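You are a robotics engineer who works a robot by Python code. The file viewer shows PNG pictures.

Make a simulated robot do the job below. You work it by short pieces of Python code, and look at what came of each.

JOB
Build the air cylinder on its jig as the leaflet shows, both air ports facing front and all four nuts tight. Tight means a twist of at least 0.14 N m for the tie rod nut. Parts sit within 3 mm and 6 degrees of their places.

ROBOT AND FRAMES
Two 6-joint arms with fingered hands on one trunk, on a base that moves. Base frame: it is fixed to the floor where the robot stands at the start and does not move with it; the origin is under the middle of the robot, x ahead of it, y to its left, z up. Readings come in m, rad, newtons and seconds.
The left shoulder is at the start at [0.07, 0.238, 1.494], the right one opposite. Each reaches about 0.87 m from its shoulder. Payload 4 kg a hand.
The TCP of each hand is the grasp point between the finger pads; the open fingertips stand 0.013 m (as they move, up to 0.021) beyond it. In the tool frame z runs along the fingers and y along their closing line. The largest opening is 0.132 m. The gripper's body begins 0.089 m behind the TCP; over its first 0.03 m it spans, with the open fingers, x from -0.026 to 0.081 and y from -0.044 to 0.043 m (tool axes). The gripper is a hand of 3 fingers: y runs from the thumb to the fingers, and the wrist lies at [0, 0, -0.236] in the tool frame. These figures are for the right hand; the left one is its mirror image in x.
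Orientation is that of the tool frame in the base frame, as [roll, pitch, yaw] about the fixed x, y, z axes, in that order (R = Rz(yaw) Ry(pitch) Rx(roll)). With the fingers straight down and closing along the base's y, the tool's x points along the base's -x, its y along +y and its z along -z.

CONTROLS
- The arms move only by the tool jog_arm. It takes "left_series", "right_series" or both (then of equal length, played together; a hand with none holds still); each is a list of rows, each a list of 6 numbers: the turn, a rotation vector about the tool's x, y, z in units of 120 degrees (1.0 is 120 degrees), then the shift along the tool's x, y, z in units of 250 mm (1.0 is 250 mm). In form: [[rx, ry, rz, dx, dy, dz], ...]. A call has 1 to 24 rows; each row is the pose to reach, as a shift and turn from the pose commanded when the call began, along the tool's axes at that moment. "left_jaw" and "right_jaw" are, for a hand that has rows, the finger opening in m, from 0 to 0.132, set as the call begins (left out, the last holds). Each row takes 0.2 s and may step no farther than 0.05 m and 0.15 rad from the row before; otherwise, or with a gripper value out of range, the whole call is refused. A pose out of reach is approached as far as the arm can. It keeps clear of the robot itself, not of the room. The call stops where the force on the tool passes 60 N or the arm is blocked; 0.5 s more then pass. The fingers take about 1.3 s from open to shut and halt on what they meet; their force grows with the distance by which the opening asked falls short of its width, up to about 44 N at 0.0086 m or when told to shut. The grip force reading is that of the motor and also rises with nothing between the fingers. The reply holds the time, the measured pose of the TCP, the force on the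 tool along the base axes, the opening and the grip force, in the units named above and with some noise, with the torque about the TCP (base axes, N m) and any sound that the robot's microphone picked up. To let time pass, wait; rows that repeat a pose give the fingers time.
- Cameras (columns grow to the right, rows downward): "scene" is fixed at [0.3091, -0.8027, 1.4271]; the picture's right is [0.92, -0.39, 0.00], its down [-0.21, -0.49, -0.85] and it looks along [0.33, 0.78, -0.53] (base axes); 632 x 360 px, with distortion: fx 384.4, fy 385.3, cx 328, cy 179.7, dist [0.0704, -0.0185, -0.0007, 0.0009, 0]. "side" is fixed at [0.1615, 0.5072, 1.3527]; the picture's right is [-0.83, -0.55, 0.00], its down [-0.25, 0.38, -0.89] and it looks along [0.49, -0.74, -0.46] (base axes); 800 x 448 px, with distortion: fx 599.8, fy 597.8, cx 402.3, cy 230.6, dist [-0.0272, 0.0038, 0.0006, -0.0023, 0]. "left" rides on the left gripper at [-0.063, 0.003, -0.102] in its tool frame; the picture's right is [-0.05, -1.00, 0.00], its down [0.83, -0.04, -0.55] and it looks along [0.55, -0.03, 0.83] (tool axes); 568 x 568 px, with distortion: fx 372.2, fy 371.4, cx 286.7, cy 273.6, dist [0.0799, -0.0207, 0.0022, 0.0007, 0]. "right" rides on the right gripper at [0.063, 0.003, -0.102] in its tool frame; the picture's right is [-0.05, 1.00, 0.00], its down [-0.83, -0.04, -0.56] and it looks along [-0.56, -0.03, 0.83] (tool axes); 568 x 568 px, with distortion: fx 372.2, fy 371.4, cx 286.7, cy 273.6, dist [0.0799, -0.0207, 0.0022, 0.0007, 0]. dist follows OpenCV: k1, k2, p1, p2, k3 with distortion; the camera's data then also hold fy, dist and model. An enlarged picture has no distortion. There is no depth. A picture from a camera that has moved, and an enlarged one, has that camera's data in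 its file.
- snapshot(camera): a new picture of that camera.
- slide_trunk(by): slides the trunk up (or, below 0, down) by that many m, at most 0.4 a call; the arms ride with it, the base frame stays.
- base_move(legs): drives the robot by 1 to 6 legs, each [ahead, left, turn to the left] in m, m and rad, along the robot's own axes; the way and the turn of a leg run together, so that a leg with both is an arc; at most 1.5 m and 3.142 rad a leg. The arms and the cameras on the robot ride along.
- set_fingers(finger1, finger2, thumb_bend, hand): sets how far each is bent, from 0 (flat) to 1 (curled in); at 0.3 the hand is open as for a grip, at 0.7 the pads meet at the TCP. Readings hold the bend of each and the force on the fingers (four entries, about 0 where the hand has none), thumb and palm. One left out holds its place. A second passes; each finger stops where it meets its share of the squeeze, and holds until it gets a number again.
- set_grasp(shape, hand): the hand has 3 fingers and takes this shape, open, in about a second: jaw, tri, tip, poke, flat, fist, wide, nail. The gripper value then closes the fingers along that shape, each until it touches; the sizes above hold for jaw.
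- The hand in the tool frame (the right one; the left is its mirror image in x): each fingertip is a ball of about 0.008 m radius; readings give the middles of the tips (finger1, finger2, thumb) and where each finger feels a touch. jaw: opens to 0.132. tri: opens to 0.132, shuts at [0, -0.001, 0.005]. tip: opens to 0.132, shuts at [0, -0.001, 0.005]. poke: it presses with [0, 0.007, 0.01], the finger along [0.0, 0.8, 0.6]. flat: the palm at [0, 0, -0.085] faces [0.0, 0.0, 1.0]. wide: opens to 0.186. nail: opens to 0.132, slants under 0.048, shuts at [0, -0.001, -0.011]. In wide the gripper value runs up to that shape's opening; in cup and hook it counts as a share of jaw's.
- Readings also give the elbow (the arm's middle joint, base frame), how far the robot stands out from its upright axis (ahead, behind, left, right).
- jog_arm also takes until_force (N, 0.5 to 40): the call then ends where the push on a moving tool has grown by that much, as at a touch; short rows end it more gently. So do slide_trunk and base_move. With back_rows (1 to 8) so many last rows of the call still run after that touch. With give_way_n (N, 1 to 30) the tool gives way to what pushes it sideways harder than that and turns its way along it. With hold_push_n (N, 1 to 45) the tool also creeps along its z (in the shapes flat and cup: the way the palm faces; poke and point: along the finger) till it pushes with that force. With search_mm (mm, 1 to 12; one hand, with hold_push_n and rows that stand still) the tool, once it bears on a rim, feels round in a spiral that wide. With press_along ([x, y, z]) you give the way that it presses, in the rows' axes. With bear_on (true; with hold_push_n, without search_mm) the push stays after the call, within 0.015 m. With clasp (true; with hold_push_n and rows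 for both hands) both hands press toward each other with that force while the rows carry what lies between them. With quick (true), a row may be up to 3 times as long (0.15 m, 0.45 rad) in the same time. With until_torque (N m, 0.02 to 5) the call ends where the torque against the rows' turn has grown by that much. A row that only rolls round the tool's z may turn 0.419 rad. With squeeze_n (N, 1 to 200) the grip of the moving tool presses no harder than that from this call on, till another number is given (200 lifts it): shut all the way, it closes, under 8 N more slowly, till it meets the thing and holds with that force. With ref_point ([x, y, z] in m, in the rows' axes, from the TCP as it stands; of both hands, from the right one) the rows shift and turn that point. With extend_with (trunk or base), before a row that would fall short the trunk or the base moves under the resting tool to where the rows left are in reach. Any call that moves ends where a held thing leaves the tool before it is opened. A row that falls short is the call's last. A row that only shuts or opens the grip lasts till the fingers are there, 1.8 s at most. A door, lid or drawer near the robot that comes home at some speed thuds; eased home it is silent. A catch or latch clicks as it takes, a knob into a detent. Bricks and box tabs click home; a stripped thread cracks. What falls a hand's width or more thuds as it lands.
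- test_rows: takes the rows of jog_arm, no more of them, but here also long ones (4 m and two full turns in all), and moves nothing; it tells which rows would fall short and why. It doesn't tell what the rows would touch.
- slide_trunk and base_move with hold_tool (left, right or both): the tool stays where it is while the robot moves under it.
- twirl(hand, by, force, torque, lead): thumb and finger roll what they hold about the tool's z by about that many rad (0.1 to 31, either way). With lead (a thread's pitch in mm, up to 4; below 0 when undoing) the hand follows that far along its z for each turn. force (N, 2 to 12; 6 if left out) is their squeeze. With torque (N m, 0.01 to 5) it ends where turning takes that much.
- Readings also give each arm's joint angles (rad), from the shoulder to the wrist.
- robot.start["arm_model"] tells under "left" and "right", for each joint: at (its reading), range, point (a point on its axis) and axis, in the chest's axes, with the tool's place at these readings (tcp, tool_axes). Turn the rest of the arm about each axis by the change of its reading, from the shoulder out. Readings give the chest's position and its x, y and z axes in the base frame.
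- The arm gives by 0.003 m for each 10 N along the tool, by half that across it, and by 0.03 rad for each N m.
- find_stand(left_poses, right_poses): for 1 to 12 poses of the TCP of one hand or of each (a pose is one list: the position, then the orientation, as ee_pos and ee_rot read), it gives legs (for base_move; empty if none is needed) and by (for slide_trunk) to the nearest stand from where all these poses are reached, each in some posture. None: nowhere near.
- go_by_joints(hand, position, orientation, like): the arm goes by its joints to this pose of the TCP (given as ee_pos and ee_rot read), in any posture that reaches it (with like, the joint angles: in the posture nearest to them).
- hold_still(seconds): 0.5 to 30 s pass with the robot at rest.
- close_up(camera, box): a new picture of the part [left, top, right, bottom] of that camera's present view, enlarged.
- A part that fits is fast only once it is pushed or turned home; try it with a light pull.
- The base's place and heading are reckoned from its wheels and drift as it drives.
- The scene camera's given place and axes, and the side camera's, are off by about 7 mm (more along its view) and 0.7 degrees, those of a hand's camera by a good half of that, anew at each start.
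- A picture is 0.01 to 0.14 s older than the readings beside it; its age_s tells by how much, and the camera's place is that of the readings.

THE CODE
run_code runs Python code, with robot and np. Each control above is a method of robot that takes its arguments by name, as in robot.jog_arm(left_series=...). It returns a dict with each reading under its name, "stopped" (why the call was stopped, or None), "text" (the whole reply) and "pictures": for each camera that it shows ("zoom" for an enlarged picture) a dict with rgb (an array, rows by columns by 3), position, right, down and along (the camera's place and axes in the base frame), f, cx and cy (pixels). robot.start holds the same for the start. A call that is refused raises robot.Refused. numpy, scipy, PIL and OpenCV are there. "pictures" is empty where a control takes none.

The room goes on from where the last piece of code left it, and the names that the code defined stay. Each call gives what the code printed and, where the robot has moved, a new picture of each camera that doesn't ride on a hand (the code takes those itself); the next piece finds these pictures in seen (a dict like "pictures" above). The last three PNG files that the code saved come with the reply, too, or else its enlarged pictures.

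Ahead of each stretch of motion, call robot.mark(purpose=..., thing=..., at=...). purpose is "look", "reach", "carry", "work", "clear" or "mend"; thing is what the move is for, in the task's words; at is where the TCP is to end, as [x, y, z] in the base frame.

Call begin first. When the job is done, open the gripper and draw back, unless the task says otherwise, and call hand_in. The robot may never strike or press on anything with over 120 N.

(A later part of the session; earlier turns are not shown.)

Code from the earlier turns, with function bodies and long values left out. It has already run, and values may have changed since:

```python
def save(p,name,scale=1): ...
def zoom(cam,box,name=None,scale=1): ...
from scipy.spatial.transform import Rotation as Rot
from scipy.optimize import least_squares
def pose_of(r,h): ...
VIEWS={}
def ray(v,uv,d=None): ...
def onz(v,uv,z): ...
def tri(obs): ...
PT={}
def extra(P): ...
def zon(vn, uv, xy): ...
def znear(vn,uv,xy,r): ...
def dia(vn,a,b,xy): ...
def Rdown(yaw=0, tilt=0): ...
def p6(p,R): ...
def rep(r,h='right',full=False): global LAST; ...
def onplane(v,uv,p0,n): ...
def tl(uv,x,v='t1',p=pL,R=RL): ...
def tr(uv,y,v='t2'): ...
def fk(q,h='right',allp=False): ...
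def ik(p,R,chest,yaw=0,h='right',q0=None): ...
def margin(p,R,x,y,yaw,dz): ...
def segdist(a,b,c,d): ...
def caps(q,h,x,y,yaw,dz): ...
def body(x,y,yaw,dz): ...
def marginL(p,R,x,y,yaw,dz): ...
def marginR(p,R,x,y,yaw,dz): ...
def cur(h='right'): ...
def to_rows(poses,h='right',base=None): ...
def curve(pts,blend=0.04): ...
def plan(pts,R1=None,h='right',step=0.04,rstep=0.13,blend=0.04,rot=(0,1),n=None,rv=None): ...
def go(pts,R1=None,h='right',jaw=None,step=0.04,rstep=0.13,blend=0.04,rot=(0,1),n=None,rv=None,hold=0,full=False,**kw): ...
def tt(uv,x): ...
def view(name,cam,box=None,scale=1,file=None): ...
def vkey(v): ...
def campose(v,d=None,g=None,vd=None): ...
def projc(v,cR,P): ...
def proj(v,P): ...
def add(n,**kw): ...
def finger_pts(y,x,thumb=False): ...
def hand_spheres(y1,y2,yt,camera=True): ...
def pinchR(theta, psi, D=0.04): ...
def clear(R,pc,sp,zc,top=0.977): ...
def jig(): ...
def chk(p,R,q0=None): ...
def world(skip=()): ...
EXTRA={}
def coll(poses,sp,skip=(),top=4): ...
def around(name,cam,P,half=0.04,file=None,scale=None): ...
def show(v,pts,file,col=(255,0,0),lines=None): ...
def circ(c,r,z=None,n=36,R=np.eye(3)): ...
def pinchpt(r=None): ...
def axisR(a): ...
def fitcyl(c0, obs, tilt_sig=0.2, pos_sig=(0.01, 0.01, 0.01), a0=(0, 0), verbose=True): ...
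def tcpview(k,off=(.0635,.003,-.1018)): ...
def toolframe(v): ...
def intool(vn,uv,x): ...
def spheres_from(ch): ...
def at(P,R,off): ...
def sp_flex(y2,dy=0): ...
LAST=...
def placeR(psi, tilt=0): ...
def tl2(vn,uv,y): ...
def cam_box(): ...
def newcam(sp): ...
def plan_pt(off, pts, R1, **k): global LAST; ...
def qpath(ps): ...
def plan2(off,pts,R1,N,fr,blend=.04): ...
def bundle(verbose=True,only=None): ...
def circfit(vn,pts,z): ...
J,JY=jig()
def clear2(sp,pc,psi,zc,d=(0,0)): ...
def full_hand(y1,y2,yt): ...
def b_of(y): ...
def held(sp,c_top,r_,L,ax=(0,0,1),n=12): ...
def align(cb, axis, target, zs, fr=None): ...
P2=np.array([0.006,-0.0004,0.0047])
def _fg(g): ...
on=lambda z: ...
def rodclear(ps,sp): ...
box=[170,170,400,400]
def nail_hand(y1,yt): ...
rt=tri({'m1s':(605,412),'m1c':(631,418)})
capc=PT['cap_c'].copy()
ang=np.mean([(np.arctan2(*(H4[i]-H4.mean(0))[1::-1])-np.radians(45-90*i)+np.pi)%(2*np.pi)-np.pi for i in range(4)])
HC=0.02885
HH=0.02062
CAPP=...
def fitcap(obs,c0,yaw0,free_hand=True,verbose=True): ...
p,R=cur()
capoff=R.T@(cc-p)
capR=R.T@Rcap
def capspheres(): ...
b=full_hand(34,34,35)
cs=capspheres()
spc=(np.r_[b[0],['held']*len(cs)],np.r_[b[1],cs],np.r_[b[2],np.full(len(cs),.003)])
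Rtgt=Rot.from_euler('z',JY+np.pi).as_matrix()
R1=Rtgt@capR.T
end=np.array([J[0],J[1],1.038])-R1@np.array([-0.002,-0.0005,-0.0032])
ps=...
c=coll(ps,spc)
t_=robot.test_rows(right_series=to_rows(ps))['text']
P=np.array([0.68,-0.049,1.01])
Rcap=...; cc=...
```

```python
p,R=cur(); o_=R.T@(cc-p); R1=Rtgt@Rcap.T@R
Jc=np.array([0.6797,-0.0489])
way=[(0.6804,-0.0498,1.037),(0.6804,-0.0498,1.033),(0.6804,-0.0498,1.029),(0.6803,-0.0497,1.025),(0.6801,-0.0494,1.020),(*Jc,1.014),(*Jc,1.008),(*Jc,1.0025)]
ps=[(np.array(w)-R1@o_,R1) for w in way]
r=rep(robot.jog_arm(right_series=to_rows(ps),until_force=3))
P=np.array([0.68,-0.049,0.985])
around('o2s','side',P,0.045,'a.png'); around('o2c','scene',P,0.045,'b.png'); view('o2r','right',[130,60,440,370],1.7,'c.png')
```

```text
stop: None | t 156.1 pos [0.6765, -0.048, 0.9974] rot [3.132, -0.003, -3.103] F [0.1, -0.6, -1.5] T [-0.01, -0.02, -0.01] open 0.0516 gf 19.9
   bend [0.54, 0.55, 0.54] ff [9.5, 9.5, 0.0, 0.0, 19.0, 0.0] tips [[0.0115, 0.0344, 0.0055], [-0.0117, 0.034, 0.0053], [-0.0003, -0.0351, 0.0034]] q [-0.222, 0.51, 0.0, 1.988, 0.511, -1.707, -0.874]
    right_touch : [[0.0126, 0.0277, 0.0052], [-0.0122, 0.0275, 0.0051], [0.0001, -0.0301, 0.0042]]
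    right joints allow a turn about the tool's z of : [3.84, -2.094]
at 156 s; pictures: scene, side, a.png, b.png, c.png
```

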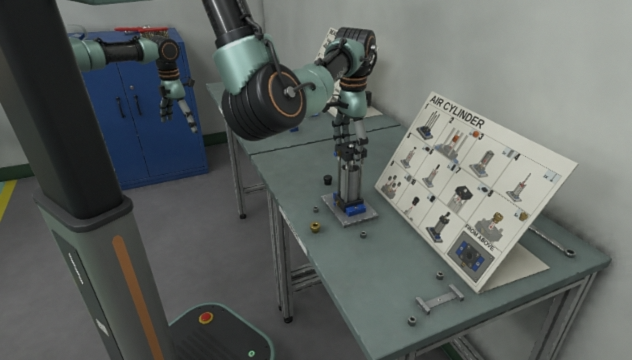

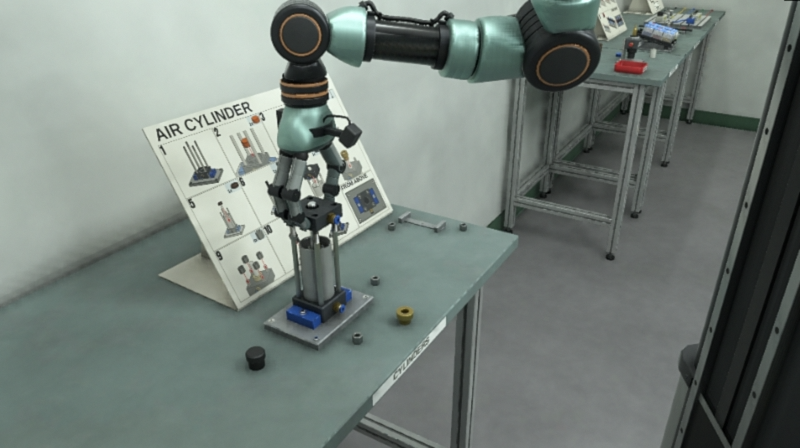

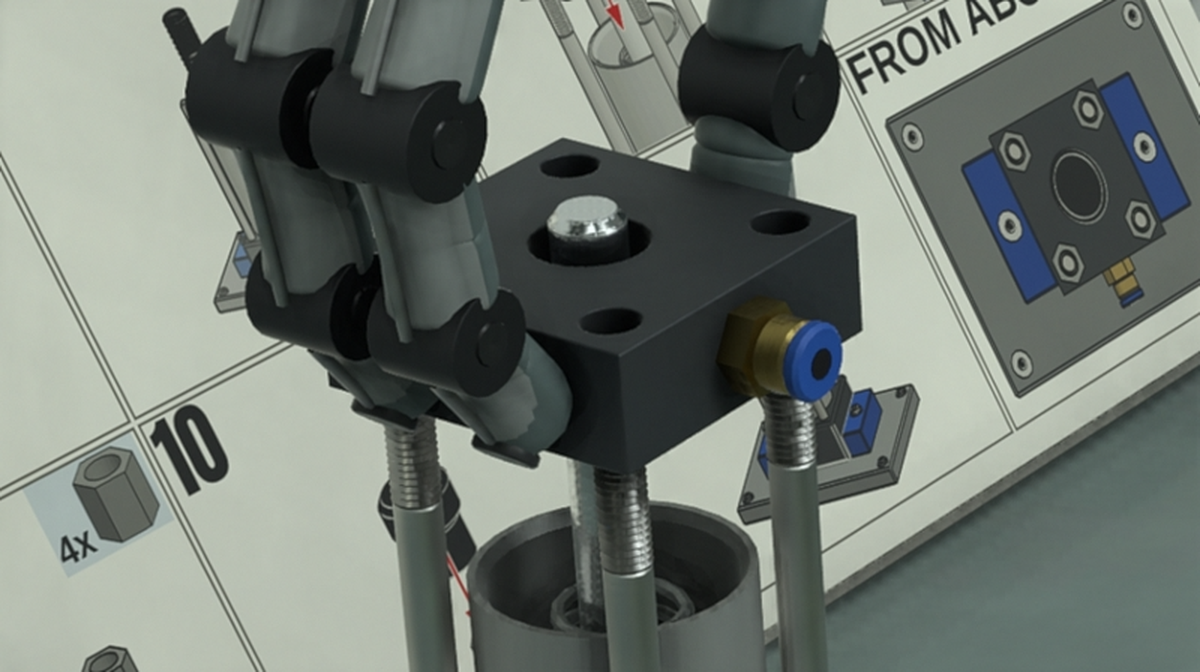

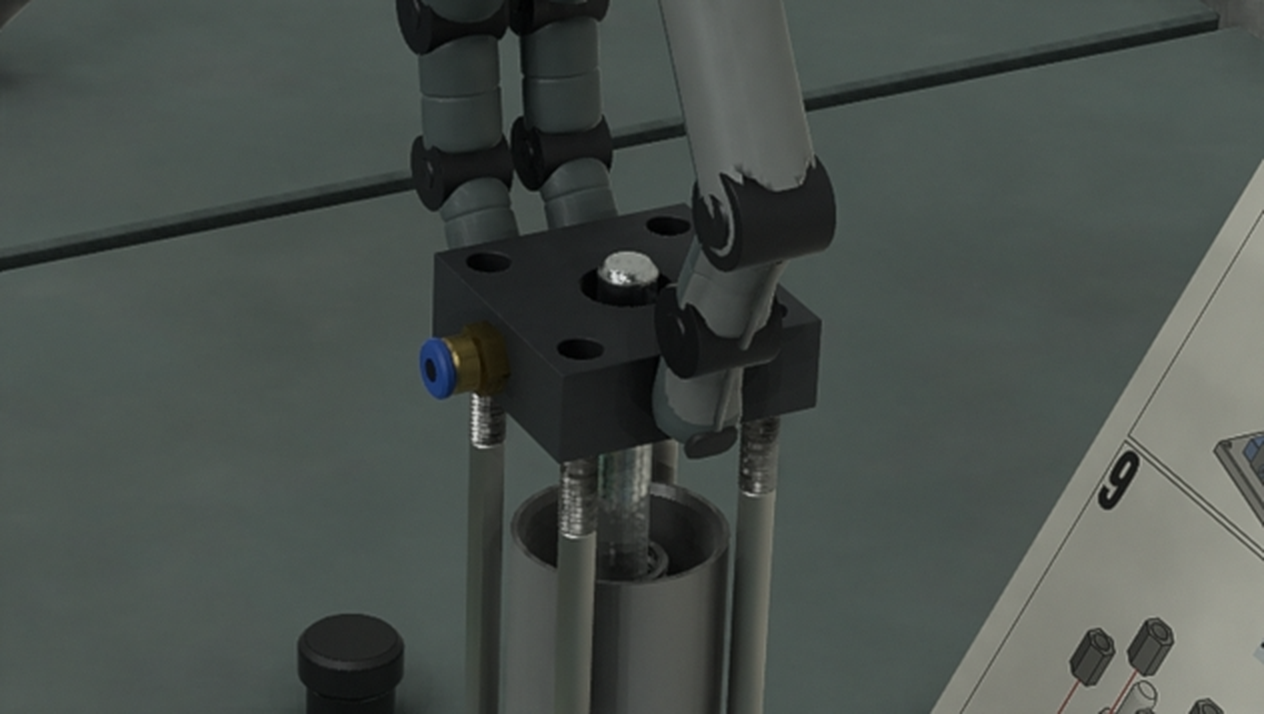

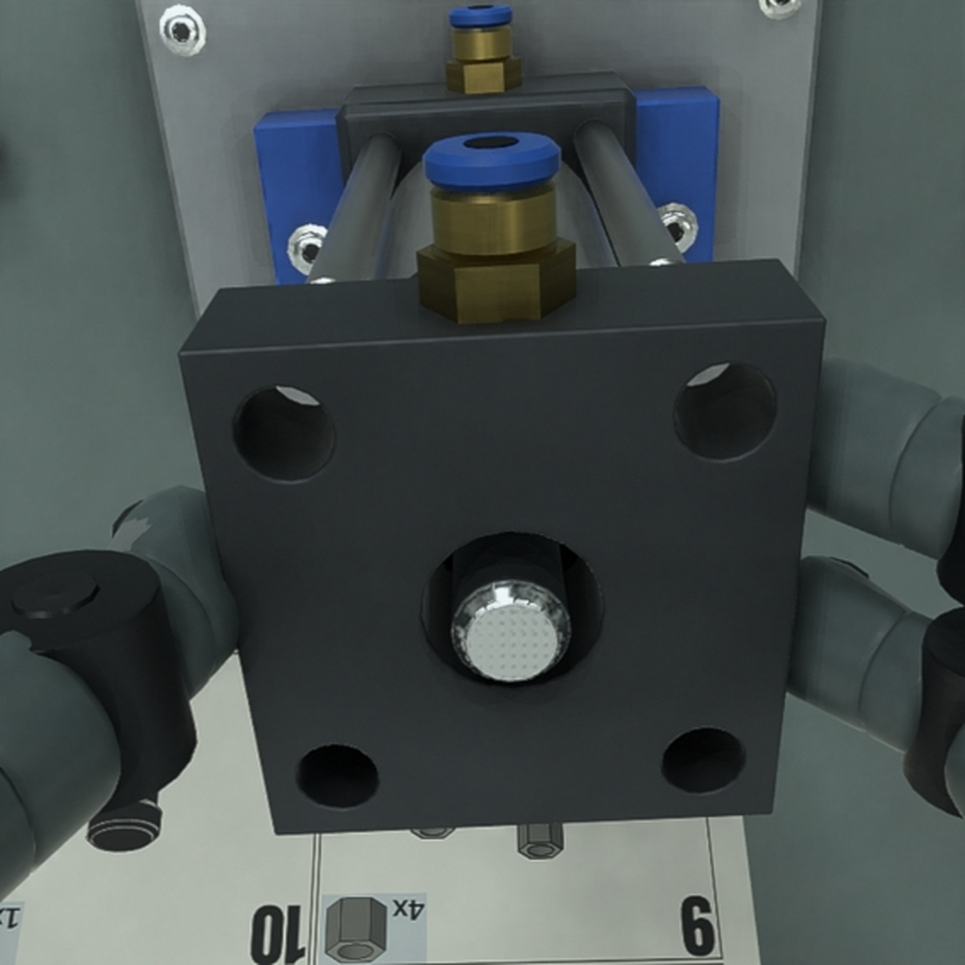

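```python
cc,Rcap=fitcap({'o2c':{'h_pp':(580,349),'h_pm':(488,262),'h_mm':(668,226),'c_pp':(562,377),'b_pp':(559,463),'c_pm':(435,254),'c_mp':(821,321),'b_mp':(816,406)},
 'o2s':{'c_pm':(620,355),'b_pm':(627,474),'c_pp':(856,214),'b_pp':(862,329),'h_pm':(611,321),'h_pp':(780,222),'h_mp':(569,166),'c_mp':(563,138)},
 'o2r':{'c_pp':(178,354),'c_pm':(825,320),'c_mm':(772,812),'c_mp':(275,834),'b_pp':(219,290),'b_pm':(776,259)}},np.array([J[0],J[1],1.002]),JY+np.pi,verbose=False)
for k,t in(('h_pp','tr_mm'),('h_pm','tr_mp'),('h_mm','tr_pp'),('h_mp','tr_pm')): print(k,((cc+Rcap@(np.array(CAPP[k])+[0,0,-.02])-PT[t])*1000).round(2))
```

```text
cap top [ 0.6793 -0.0488  1.0008] axis [ 0.0033 -0.0032  1.    ] heading -177.84678646396088 hand shift [-0.2267 -0.3573 -1.311 ] sd [0.05 0.07 0.06 2.04 1.95 1.21]
h_pp [-0.68  0.06  1.52]
h_pm [-0.46  0.05  1.7 ]
h_mm [-0.39  0.04  1.62]
h_mp [-0.52  0.1   1.5 ]
at 156 s; pictures: none, as the robot has not moved
```

```python
p,R=cur(); d0=np.array([0.0005,-0.0001,0])
ps=[(p+d0+[0,0,-z],R) for z in (0.001,0.003,0.006,0.010,0.015,0.02,0.025,0.029,0.032,0.035,0.038,0.041)]
r=rep(robot.jog_arm(right_series=to_rows(ps),until_force=5))
P=np.array([0.68,-0.049,0.965])
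around('o3s','side',P,0.045,'a.png'); around('o3c','scene',P,0.045,'b.png'); view('o3r','right',[130,60,440,370],1.7,'c.png')
```

```text
stop: stopped in row 12 (right hand): the force on the tool changed by as much as was asked; the commanded pose now lies on the row's line, as far along as the tool got | t 159.3 pos [0.6781, -0.0482, 0.9604] rot [3.132, -0.001, -3.103] F [-0.3, -0.1, 0.6] T [-0.01, -0.01, 0.01] open 0.0515 gf 20.4
   bend [0.55, 0.55, 0.54] ff [10.0, 9.9, 0.0, 0.0, 19.7, 0.0] tips [[0.0115, 0.0344, 0.0055], [-0.0117, 0.034, 0.0053], [-0.0003, -0.0351, 0.0034]] q [-0.223, 0.442, 0.0, 1.885, 0.438, -1.627, -0.944]
    right_touch : [[0.0112, 0.0274, 0.0057], [-0.0108, 0.0282, 0.0046], [0.0002, -0.0303, 0.0048]]
    right joints allow a turn about the tool's z of : [3.84, -1.92]
    stopped in row 12 (right hand) : the force on the tool changed by as much as was asked; the commanded pose now lies on the row's line, as far along as the tool got
at 159 s; pictures: scene, side, a.png, b.png, c.png
```

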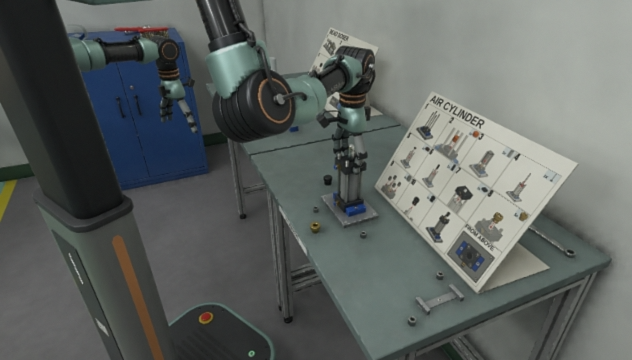

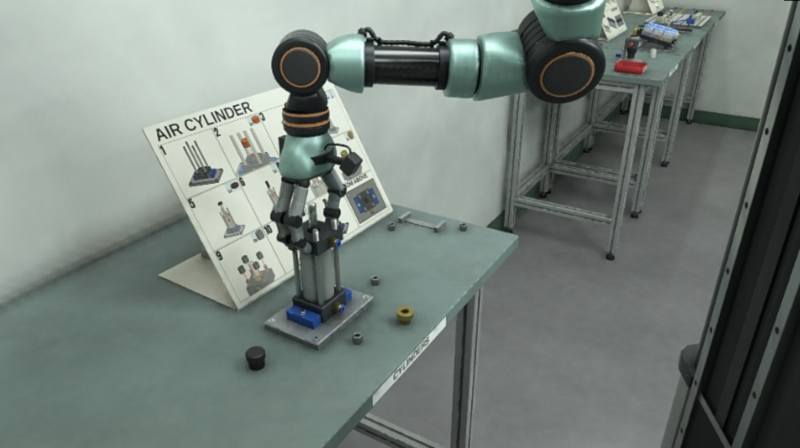

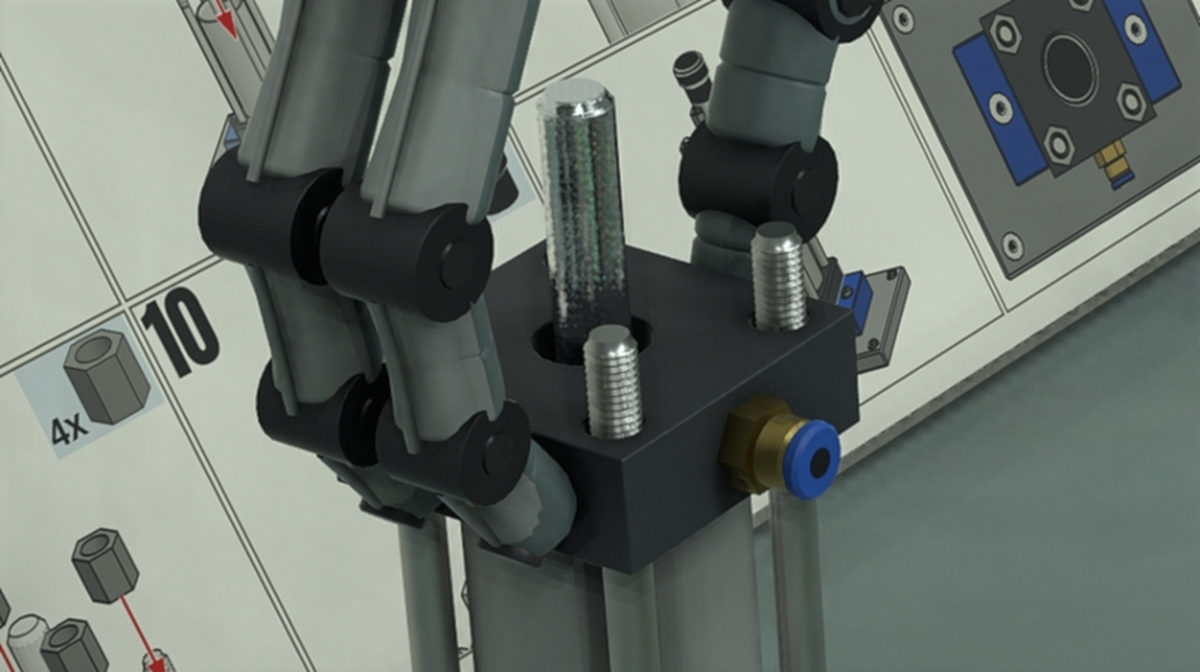

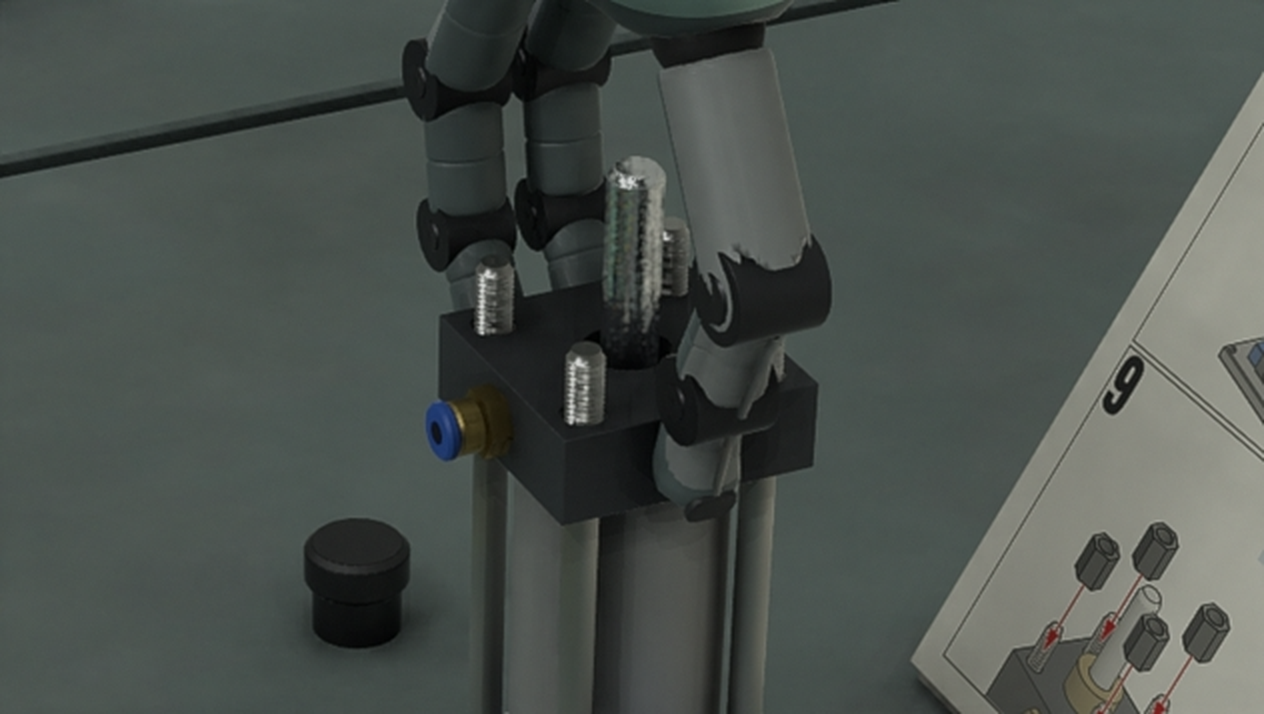

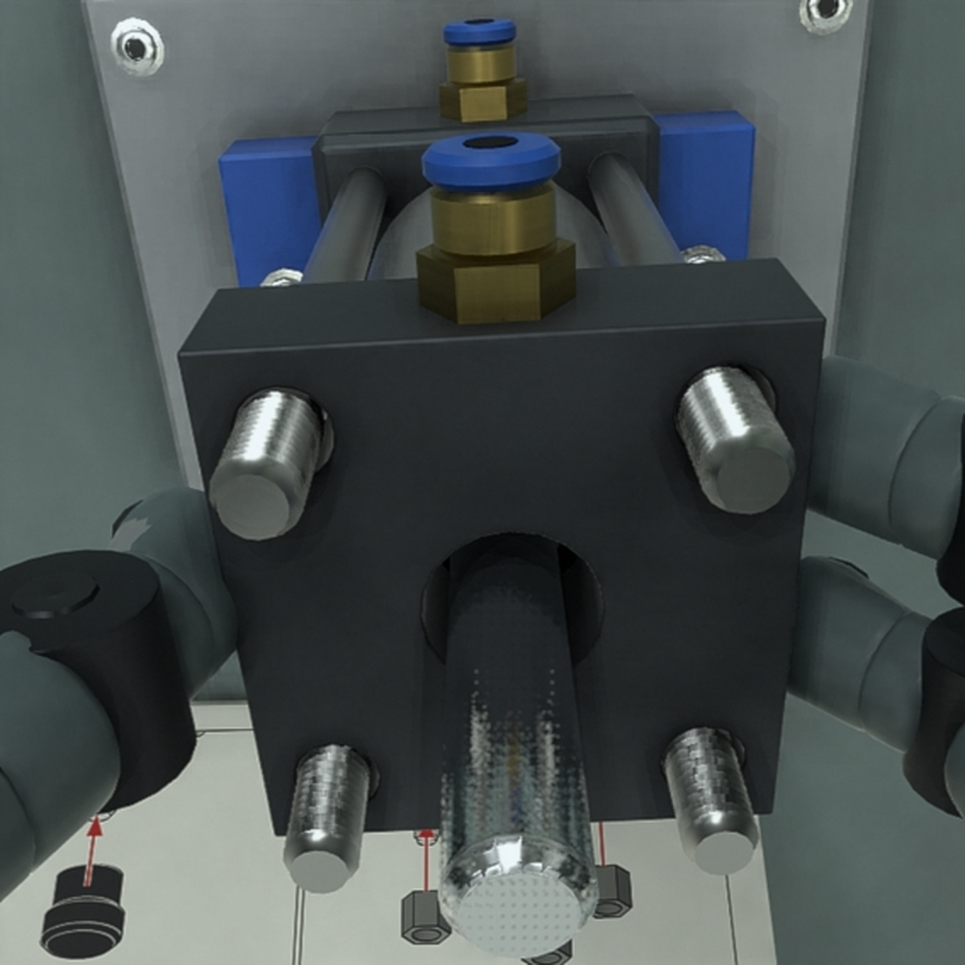

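```python
cc,Rcap=fitcap({'o3c':{'c_pp':(566,441),'b_pp':(562,525),'c_pm':(440,317),'c_mp':(818,384),'b_mp':(813,467)},
 'o3s':{'c_pm':(623,461),'b_pm':(630,575),'c_pp':(853,309),'b_pp':(859,419)},
 'o3r':{'c_pp':(178,354),'c_pm':(825,320),'c_mm':(772,812),'c_mp':(275,834),'b_pp':(219,290),'b_pm':(776,259)}},np.array([J[0],J[1],0.964]),JY+np.pi,verbose=False)
around('p0s','side',PT['bush']-[0,0,.01],0.02,'a.png',scale=2); around('p0n','side',PT['nutA']-[0,0,.005],0.02,'b.png',scale=2); around('p0c','scene',PT['bush']-[0,0,.01],0.02,'c.png')
```

```text
cap top [ 0.68   -0.0483  0.9641] axis [0.0011 0.0051 1.    ] heading -177.87573273659646 hand shift [-1.3329 -0.6626 -0.0262] sd [0.07 0.09 0.09 2.6  2.41 1.61]
at 159 s; pictures: a.png, b.png, c.png
```

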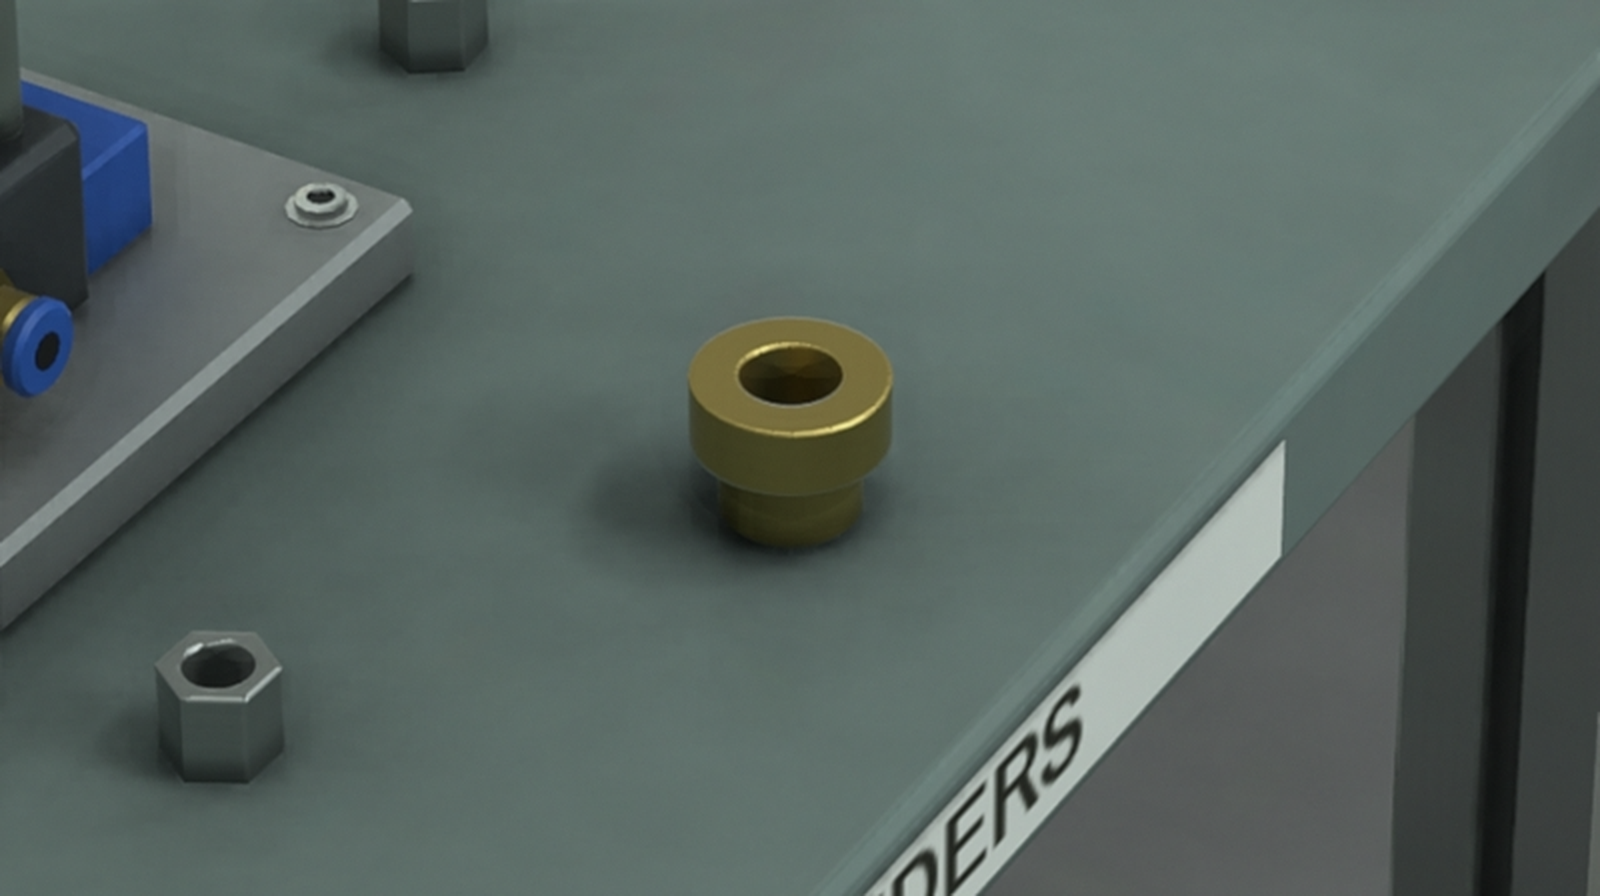

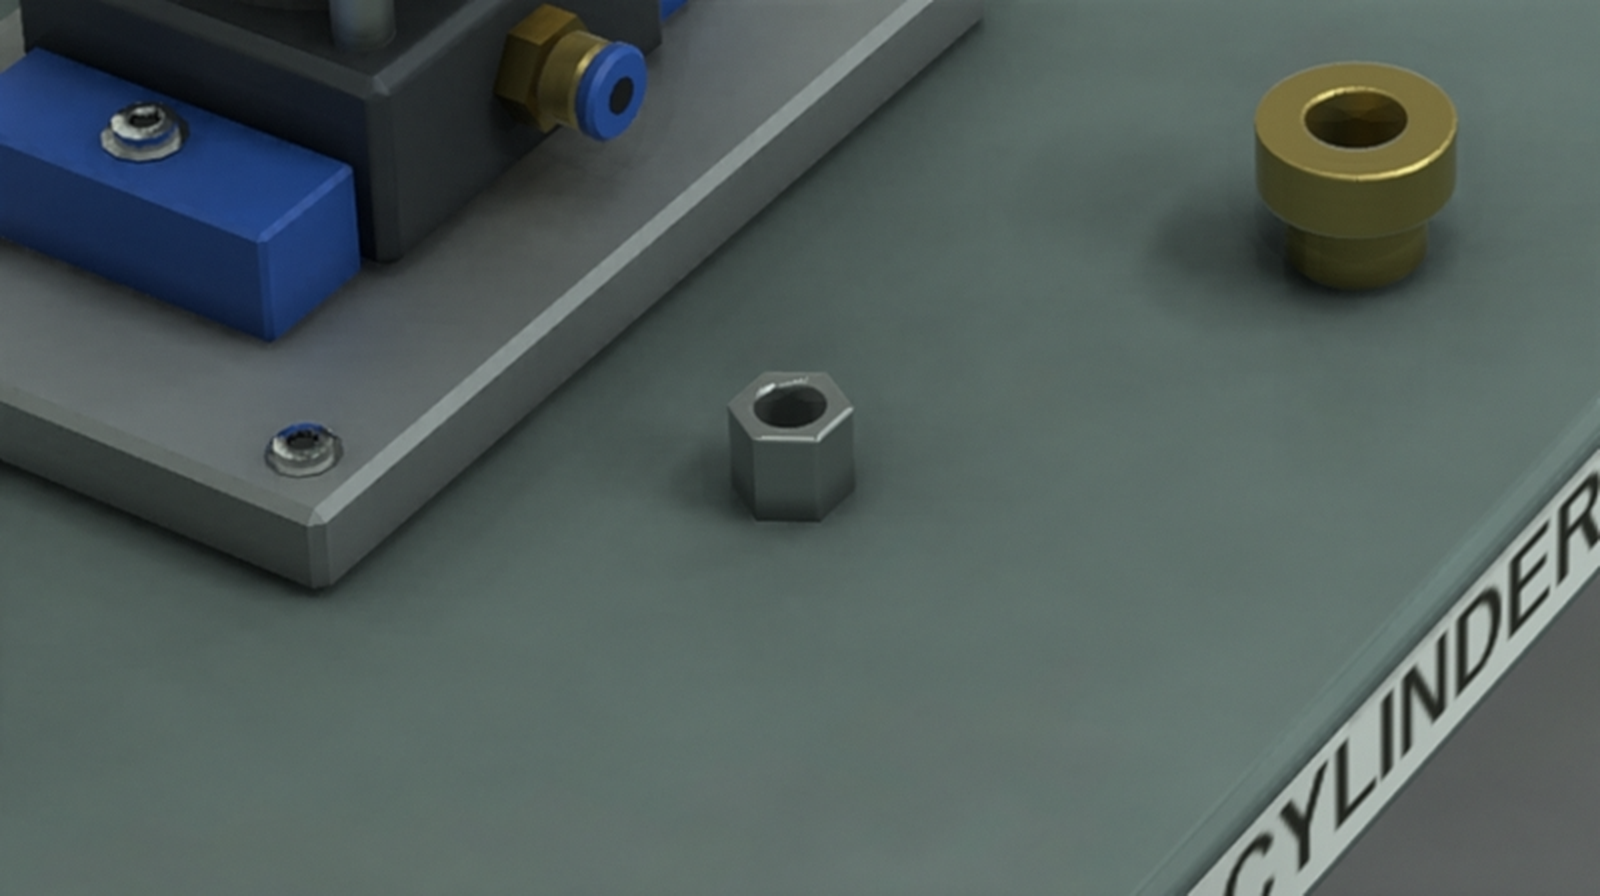

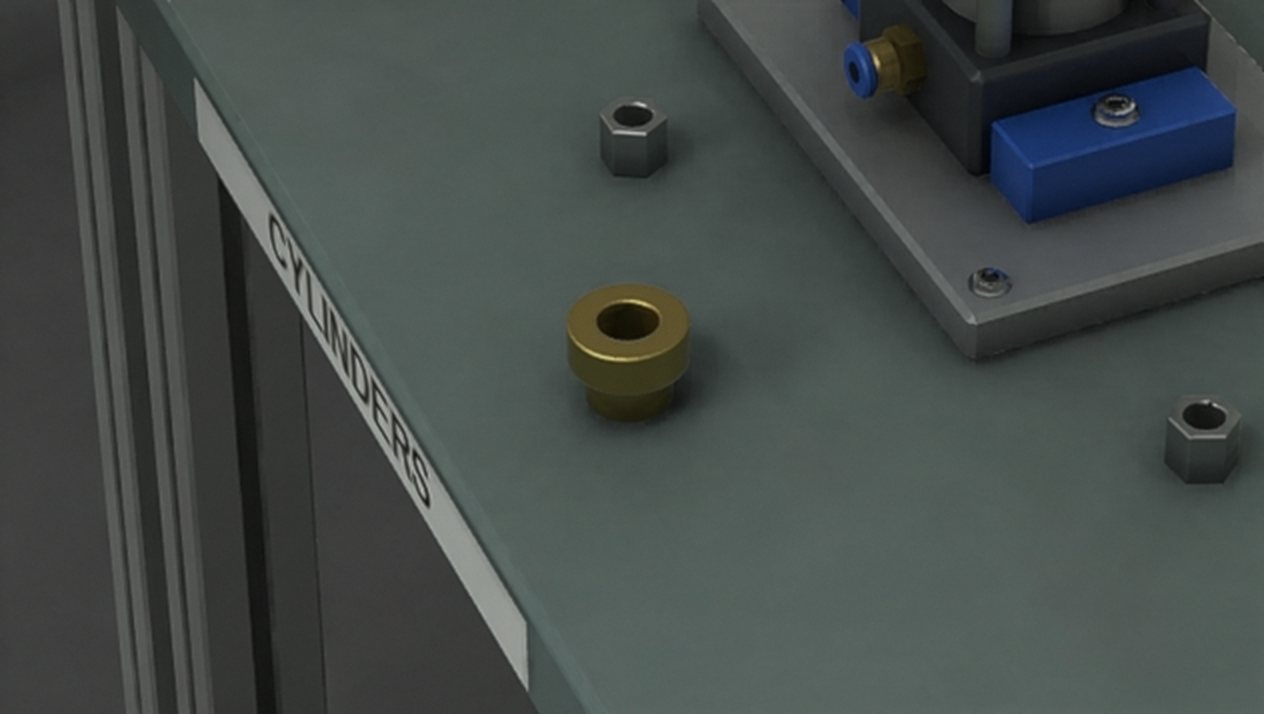

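```python
robot.mark(purpose='clear',thing='head cap',at=[0.678,-0.048,0.9604])
r=rep(robot.jog_arm(right_series=[[0]*6],right_jaw=0.076,squeeze_n=12))
EXTRA['prodJ']=(np.array([0.6797,-0.0488]),0.006,1.006)
Rj2=Rot.from_euler('z',JY).as_matrix()[:2,:2]; Jc=np.array([0.6798,-0.0486])
i=0
for a in np.linspace(-.0248,.0248,9):
    for b_ in np.linspace(-.0248,.0248,9): EXTRA['capJ%d'%i]=(Jc+Rj2@[a,b_],.0045,0.9641); i+=1
for i,a in enumerate((-.034,-.042)): EXTRA['port%d'%i]=(Jc+Rj2@[a,0],.007,0.961)
bush=PT['bush'].copy(); Rb=Rdown(JY+np.radians(78))
p,R=cur(); hov=at([bush[0],bush[1],0.862],Rb,P2)
ps=plan([p+[-0.02,0,0.016],[0.60,-0.06,0.975],[hov[0]+.005,hov[1]+.01,0.91],hov],Rb,step=0.03,blend=0.025,rot=(0.33,1))
qpath(ps); c=coll(ps,full_hand(46,46,47)); print(len(ps),robot.test_rows(right_series=to_rows(ps))['text'])
# clearance at the placing
for dy in (70,74,78,82):
    Rb_=Rdown(JY+np.radians(dy)); q=at([*Jc,0.976],Rb_,P2); L0=LAST; LAST=dict(LAST,right_ee_pos=q+[0,0,.03],right_ee_rot=Rot.from_matrix(Rb_).as_euler('xyz')); print(dy,end=' '); coll([(q,Rb_)],full_hand(19,46,19)); LAST=L0
```

```text
stop: None | t 160.4 pos [0.6781, -0.0482, 0.9601] rot [3.132, -0.001, -3.103] F [0.6, 0.0, 0.0] T [-0.01, -0.01, -0.01] open 0.0751 gf 0.0
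   bend [0.47, 0.47, 0.47] ff [0.0, 0.0, 0.0, 0.0, 0.0, 0.0] tips [[0.012, 0.0446, 0.0054], [-0.0133, 0.0458, 0.0055], [-0.0005, -0.047, 0.0042]] q [-0.223, 0.442, 0.0, 1.883, 0.44, -1.625, -0.944]
    left_mean force : [-0.04, 0.15, -0.11]
    right_mean force : [0.11, 0.02, 0.39]
    right joints allow a turn about the tool's z of : [3.84, -1.92]
q min [-0.56  0.35  0.    1.84  0.31 -1.65 -2.34  0.  ] max [-0.23  0.46  0.    2.1   0.44 -1.27 -0.86  0.  ] max step [0.04 0.01 0.   0.05 0.01 0.04 0.14 0.  ]
clearance [('capJ', (8.5, 'f2', 4)), ('tr_mp', (12.3, 'f2', 3)), ('tr_mm', (13.8, 'th', 2)), ('tr_pp', (16.2, 'f2', 0))]
18 every row is in reach
right fingertips at the last pose, as now bent (base frame): [[0.519, -0.103, 0.861], [0.523, -0.079, 0.861], [0.612, -0.106, 0.862]]
70 clearance [('capJ', (3.4, 'f1', 0)), ('prodJ', (5.6, 'th', 0)), ('tr_mp', (6.0, 'f1', 0)), ('tr_pm', (6.6, 'th', 0))]
74 clearance [('capJ', (3.4, 'f1', 0)), ('prodJ', (5.7, 'th', 0)), ('tr_pp', (7.5, 'th', 0)), ('tr_mp', (7.8, 'f1', 0))]
78 clearance [('capJ', (3.4, 'f1', 0)), ('prodJ', (5.7, 'th', 0)), ('tr_pp', (6.0, 'th', 0)), ('tr_mm', (6.7, 'f1', 0))]
82 clearance [('capJ', (3.4, 'f1', 0)), ('tr_pp', (4.6, 'th', 0)), ('tr_mm', (5.3, 'f1', 0)), ('prodJ', (5.7, 'th', 0))]
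at 160 s; pictures: scene, side
```

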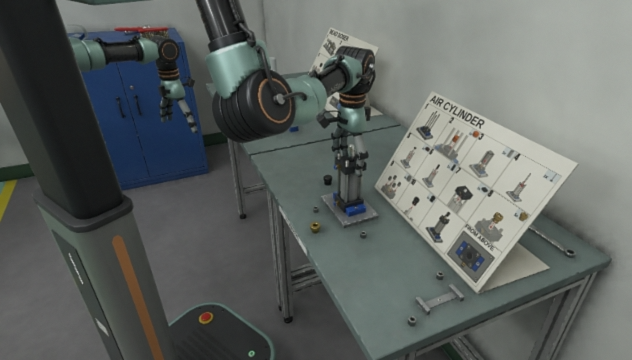

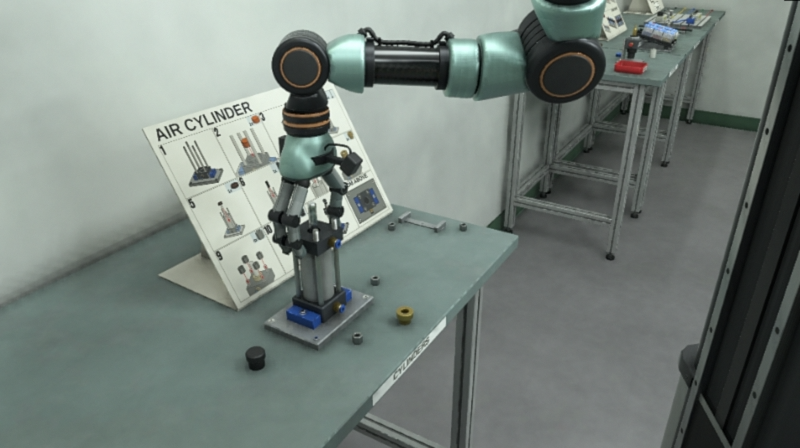

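```python
Rb=Rdown(JY+np.radians(75)); hov=at([bush[0],bush[1],0.858],Rb,P2)
ps=plan([p+[-0.02,0,0.016],[0.60,-0.06,0.975],[hov[0]+.005,hov[1]+.01,0.91],hov],Rb,step=0.035,rstep=0.145,blend=0.025,rot=(0.3,1))
c=coll(ps,full_hand(46,46,47)); print(len(ps)); assert c>5
robot.mark(purpose='reach',thing='brass bush',at=[float(a) for a in at([bush[0],bush[1],0.8345],Rb,P2)])
r=rep(robot.jog_arm(right_series=to_rows(ps)))
r=rep(robot.set_fingers(finger1=b_of(26),thumb_bend=b_of(26.5),hand='right'))
around('q1s','side',bush+[0,0,.01],0.04,'a.png'); around('q1c','scene',bush+[0,0,.01],0.04,'b.png'); around('q1r','right',bush,0.05,'c.png'); print(pinchpt()-bush)
```

```text
clearance [('capJ', (8.5, 'f2', 3)), ('tr_mp', (12.2, 'f2', 3)), ('tr_mm', (13.7, 'th', 1)), ('tr_pp', (16.4, 'f2', 0))]
15
stop: None | t 163.9 pos [0.5649, -0.0983, 0.8624] rot [-3.141, 0.001, -1.79] F [-0.9, -0.5, -0.1] T [-0.01, -0.06, -0.02] open 0.0754 gf 0.0
   bend [0.47, 0.47, 0.47] ff [0.1, 0.0, 0.1, 0.1, 0.0, 0.1] tips [[0.012, 0.0446, 0.0054], [-0.0133, 0.0458, 0.0055], [-0.0005, -0.047, 0.0042]] q [-0.552, 0.342, 0.0, 1.829, 0.304, -1.262, -2.299]
    right joints allow a turn about the tool's z of : [5.236, -0.698]
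stop: None | t 164.9 pos [0.5651, -0.0981, 0.8626] rot [-3.138, 0.0, -1.792] F [-0.1, -0.9, 0.9] T [0.01, 0.02, 0.01] open 0.0407 gf 0.1
   bend [0.59, 0.47, 0.59] ff [0.1, 0.1, 0.0, 0.1, 0.0, 0.0] tips [[0.0116, 0.0278, 0.0046], [-0.0133, 0.0458, 0.0055], [-0.0008, -0.0287, 0.0038]] q [-0.552, 0.342, 0.0, 1.829, 0.302, -1.262, -2.297]
    left_mean force : [-0.19, 0.24, 0.04]
    right_mean force : [0.11, 0.13, 0.28]
[[-0.0284  0.0006  0.0189]
 [-0.0405  0.0289  0.018 ]
 [ 0.0295  0.0004  0.0199]]
at 165 s; pictures: scene, side, a.png, b.png, c.png
```

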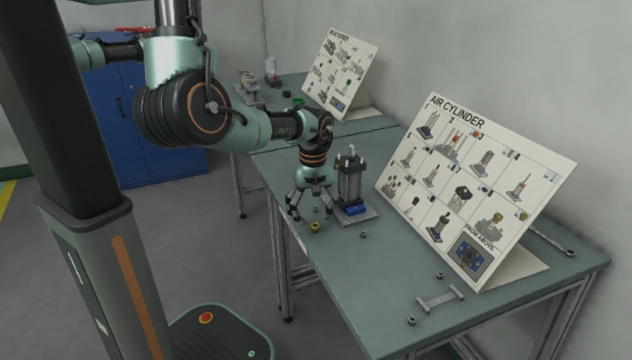

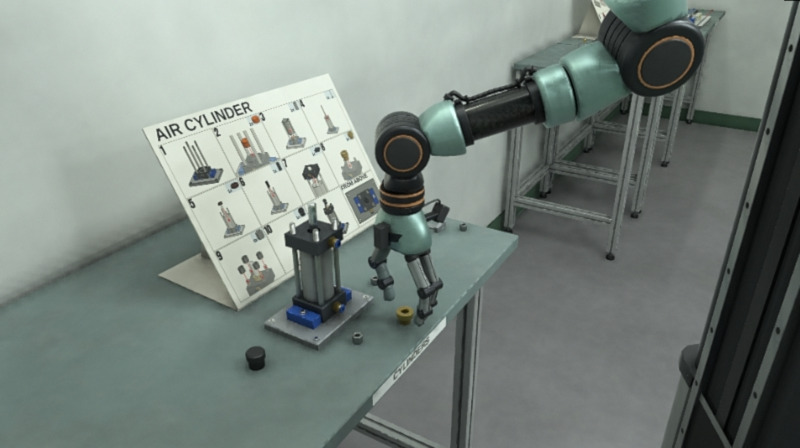

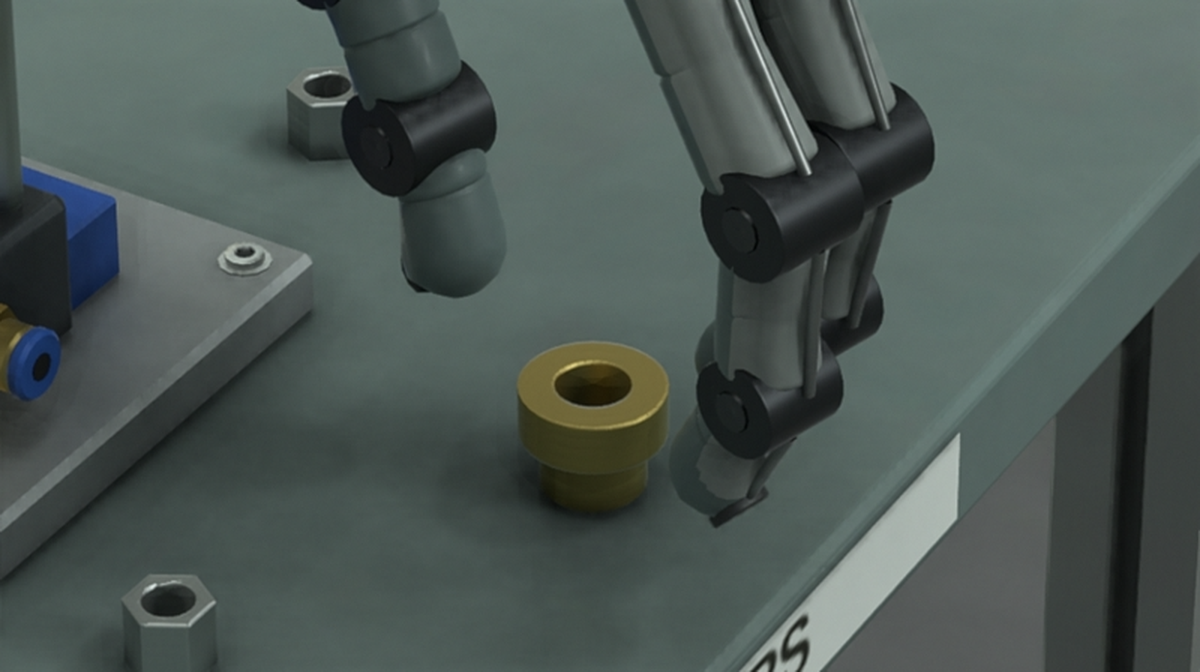

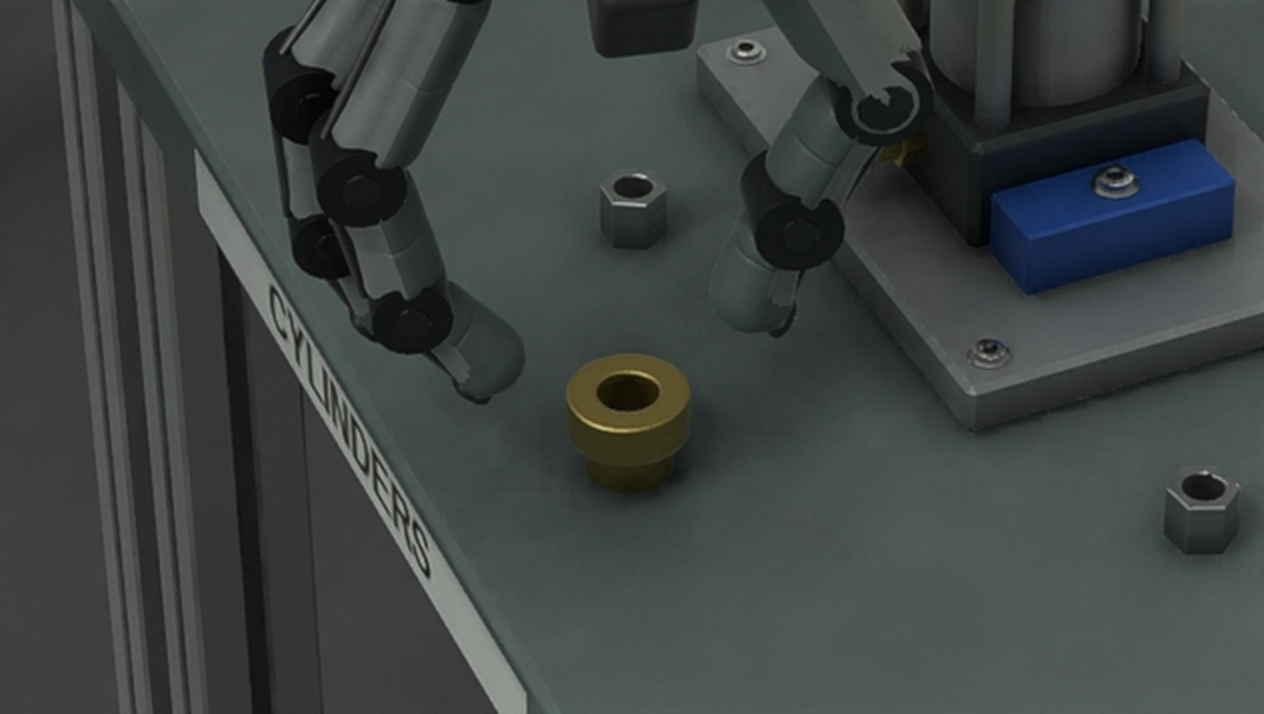

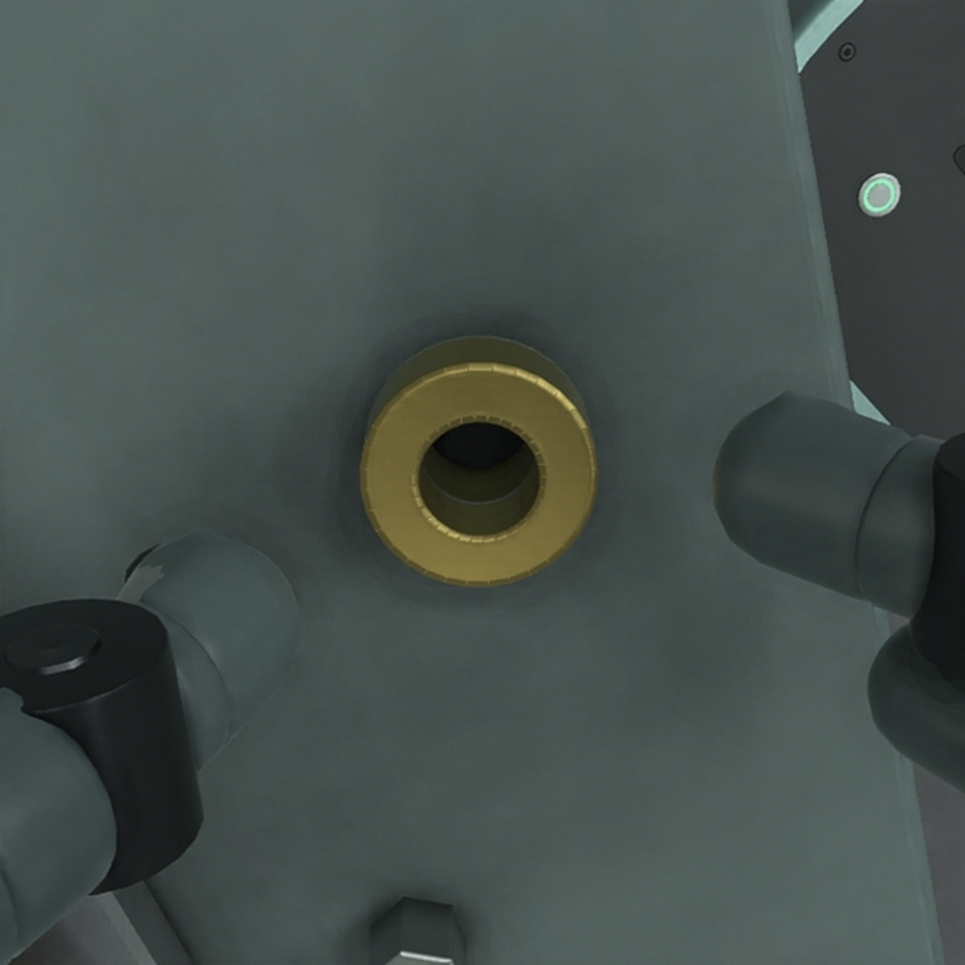

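```python
bc=tri({'q1s':(593,384),'q1c':(628,391)}); th=tri({'q1s':(456,248),'q1c':(750,292)}); print(bc,th,pinchpt()[2])
v=VIEWS['q1r']; pv,Rv_=toolframe(v); cf,_=circfit('q1r',[(415,480),(545,478),(478,415),(478,543)],bc[2]); bt=Rv_.T@(np.r_[cf[:2],bc[2]]-pv); print('bush top in tool',bt,cf)
p,R=cur(); W=pinchpt(); dz=(bc[2]-0.0042)-(th[2]-(W[2][2]-(W[0][2]+W[2][2])/2)); 
dxy=R@np.r_[(bt-P2)[:2],0]; d_fixed=bc-((W[0]+W[2])/2+(th-W[2])); print(dxy,d_fixed,dz)
dd_=np.r_[(dxy[:2]+d_fixed[:2])/2,dz]
r=go([p+dd_],R,n=4)
around('q2s','side',bush,0.04,'a.png'); around('q2c','scene',bush,0.04,'b.png'); view('q2r','right',box,1.7,'c.png')
```

```text
[ 0.5637 -0.104   0.8389] [ 0.5906 -0.1036  0.8561] [ 0.5933 -0.1036  0.8589]
bush top in tool [ 0.0065 -0.0017  0.0233] [ 0.5642 -0.1035  0.007 ]
[ 0.0012 -0.0007  0.    ] [ 0.002  -0.0005 -0.0166] -0.02084651798962922
stop: None | t 166.0 pos [0.5668, -0.0981, 0.842] rot [-3.138, 0.0, -1.792] F [-0.3, 0.3, -0.2] T [0.01, 0.0, 0.0] open 0.0401 gf 0.0
   bend [0.59, 0.47, 0.59] ff [0.1, 0.0, 0.1, 0.1, 0.0, 0.0] tips [[0.0118, 0.0266, 0.0048], [-0.0133, 0.0458, 0.0055], [-0.0008, -0.0287, 0.0038]] q [-0.52, 0.312, 0.0, 1.744, 0.286, -1.215, -2.332]
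    right joints allow a turn about the tool's z of : [5.236, -0.524]
at 166 s; pictures: scene, side, a.png, b.png, c.png
```

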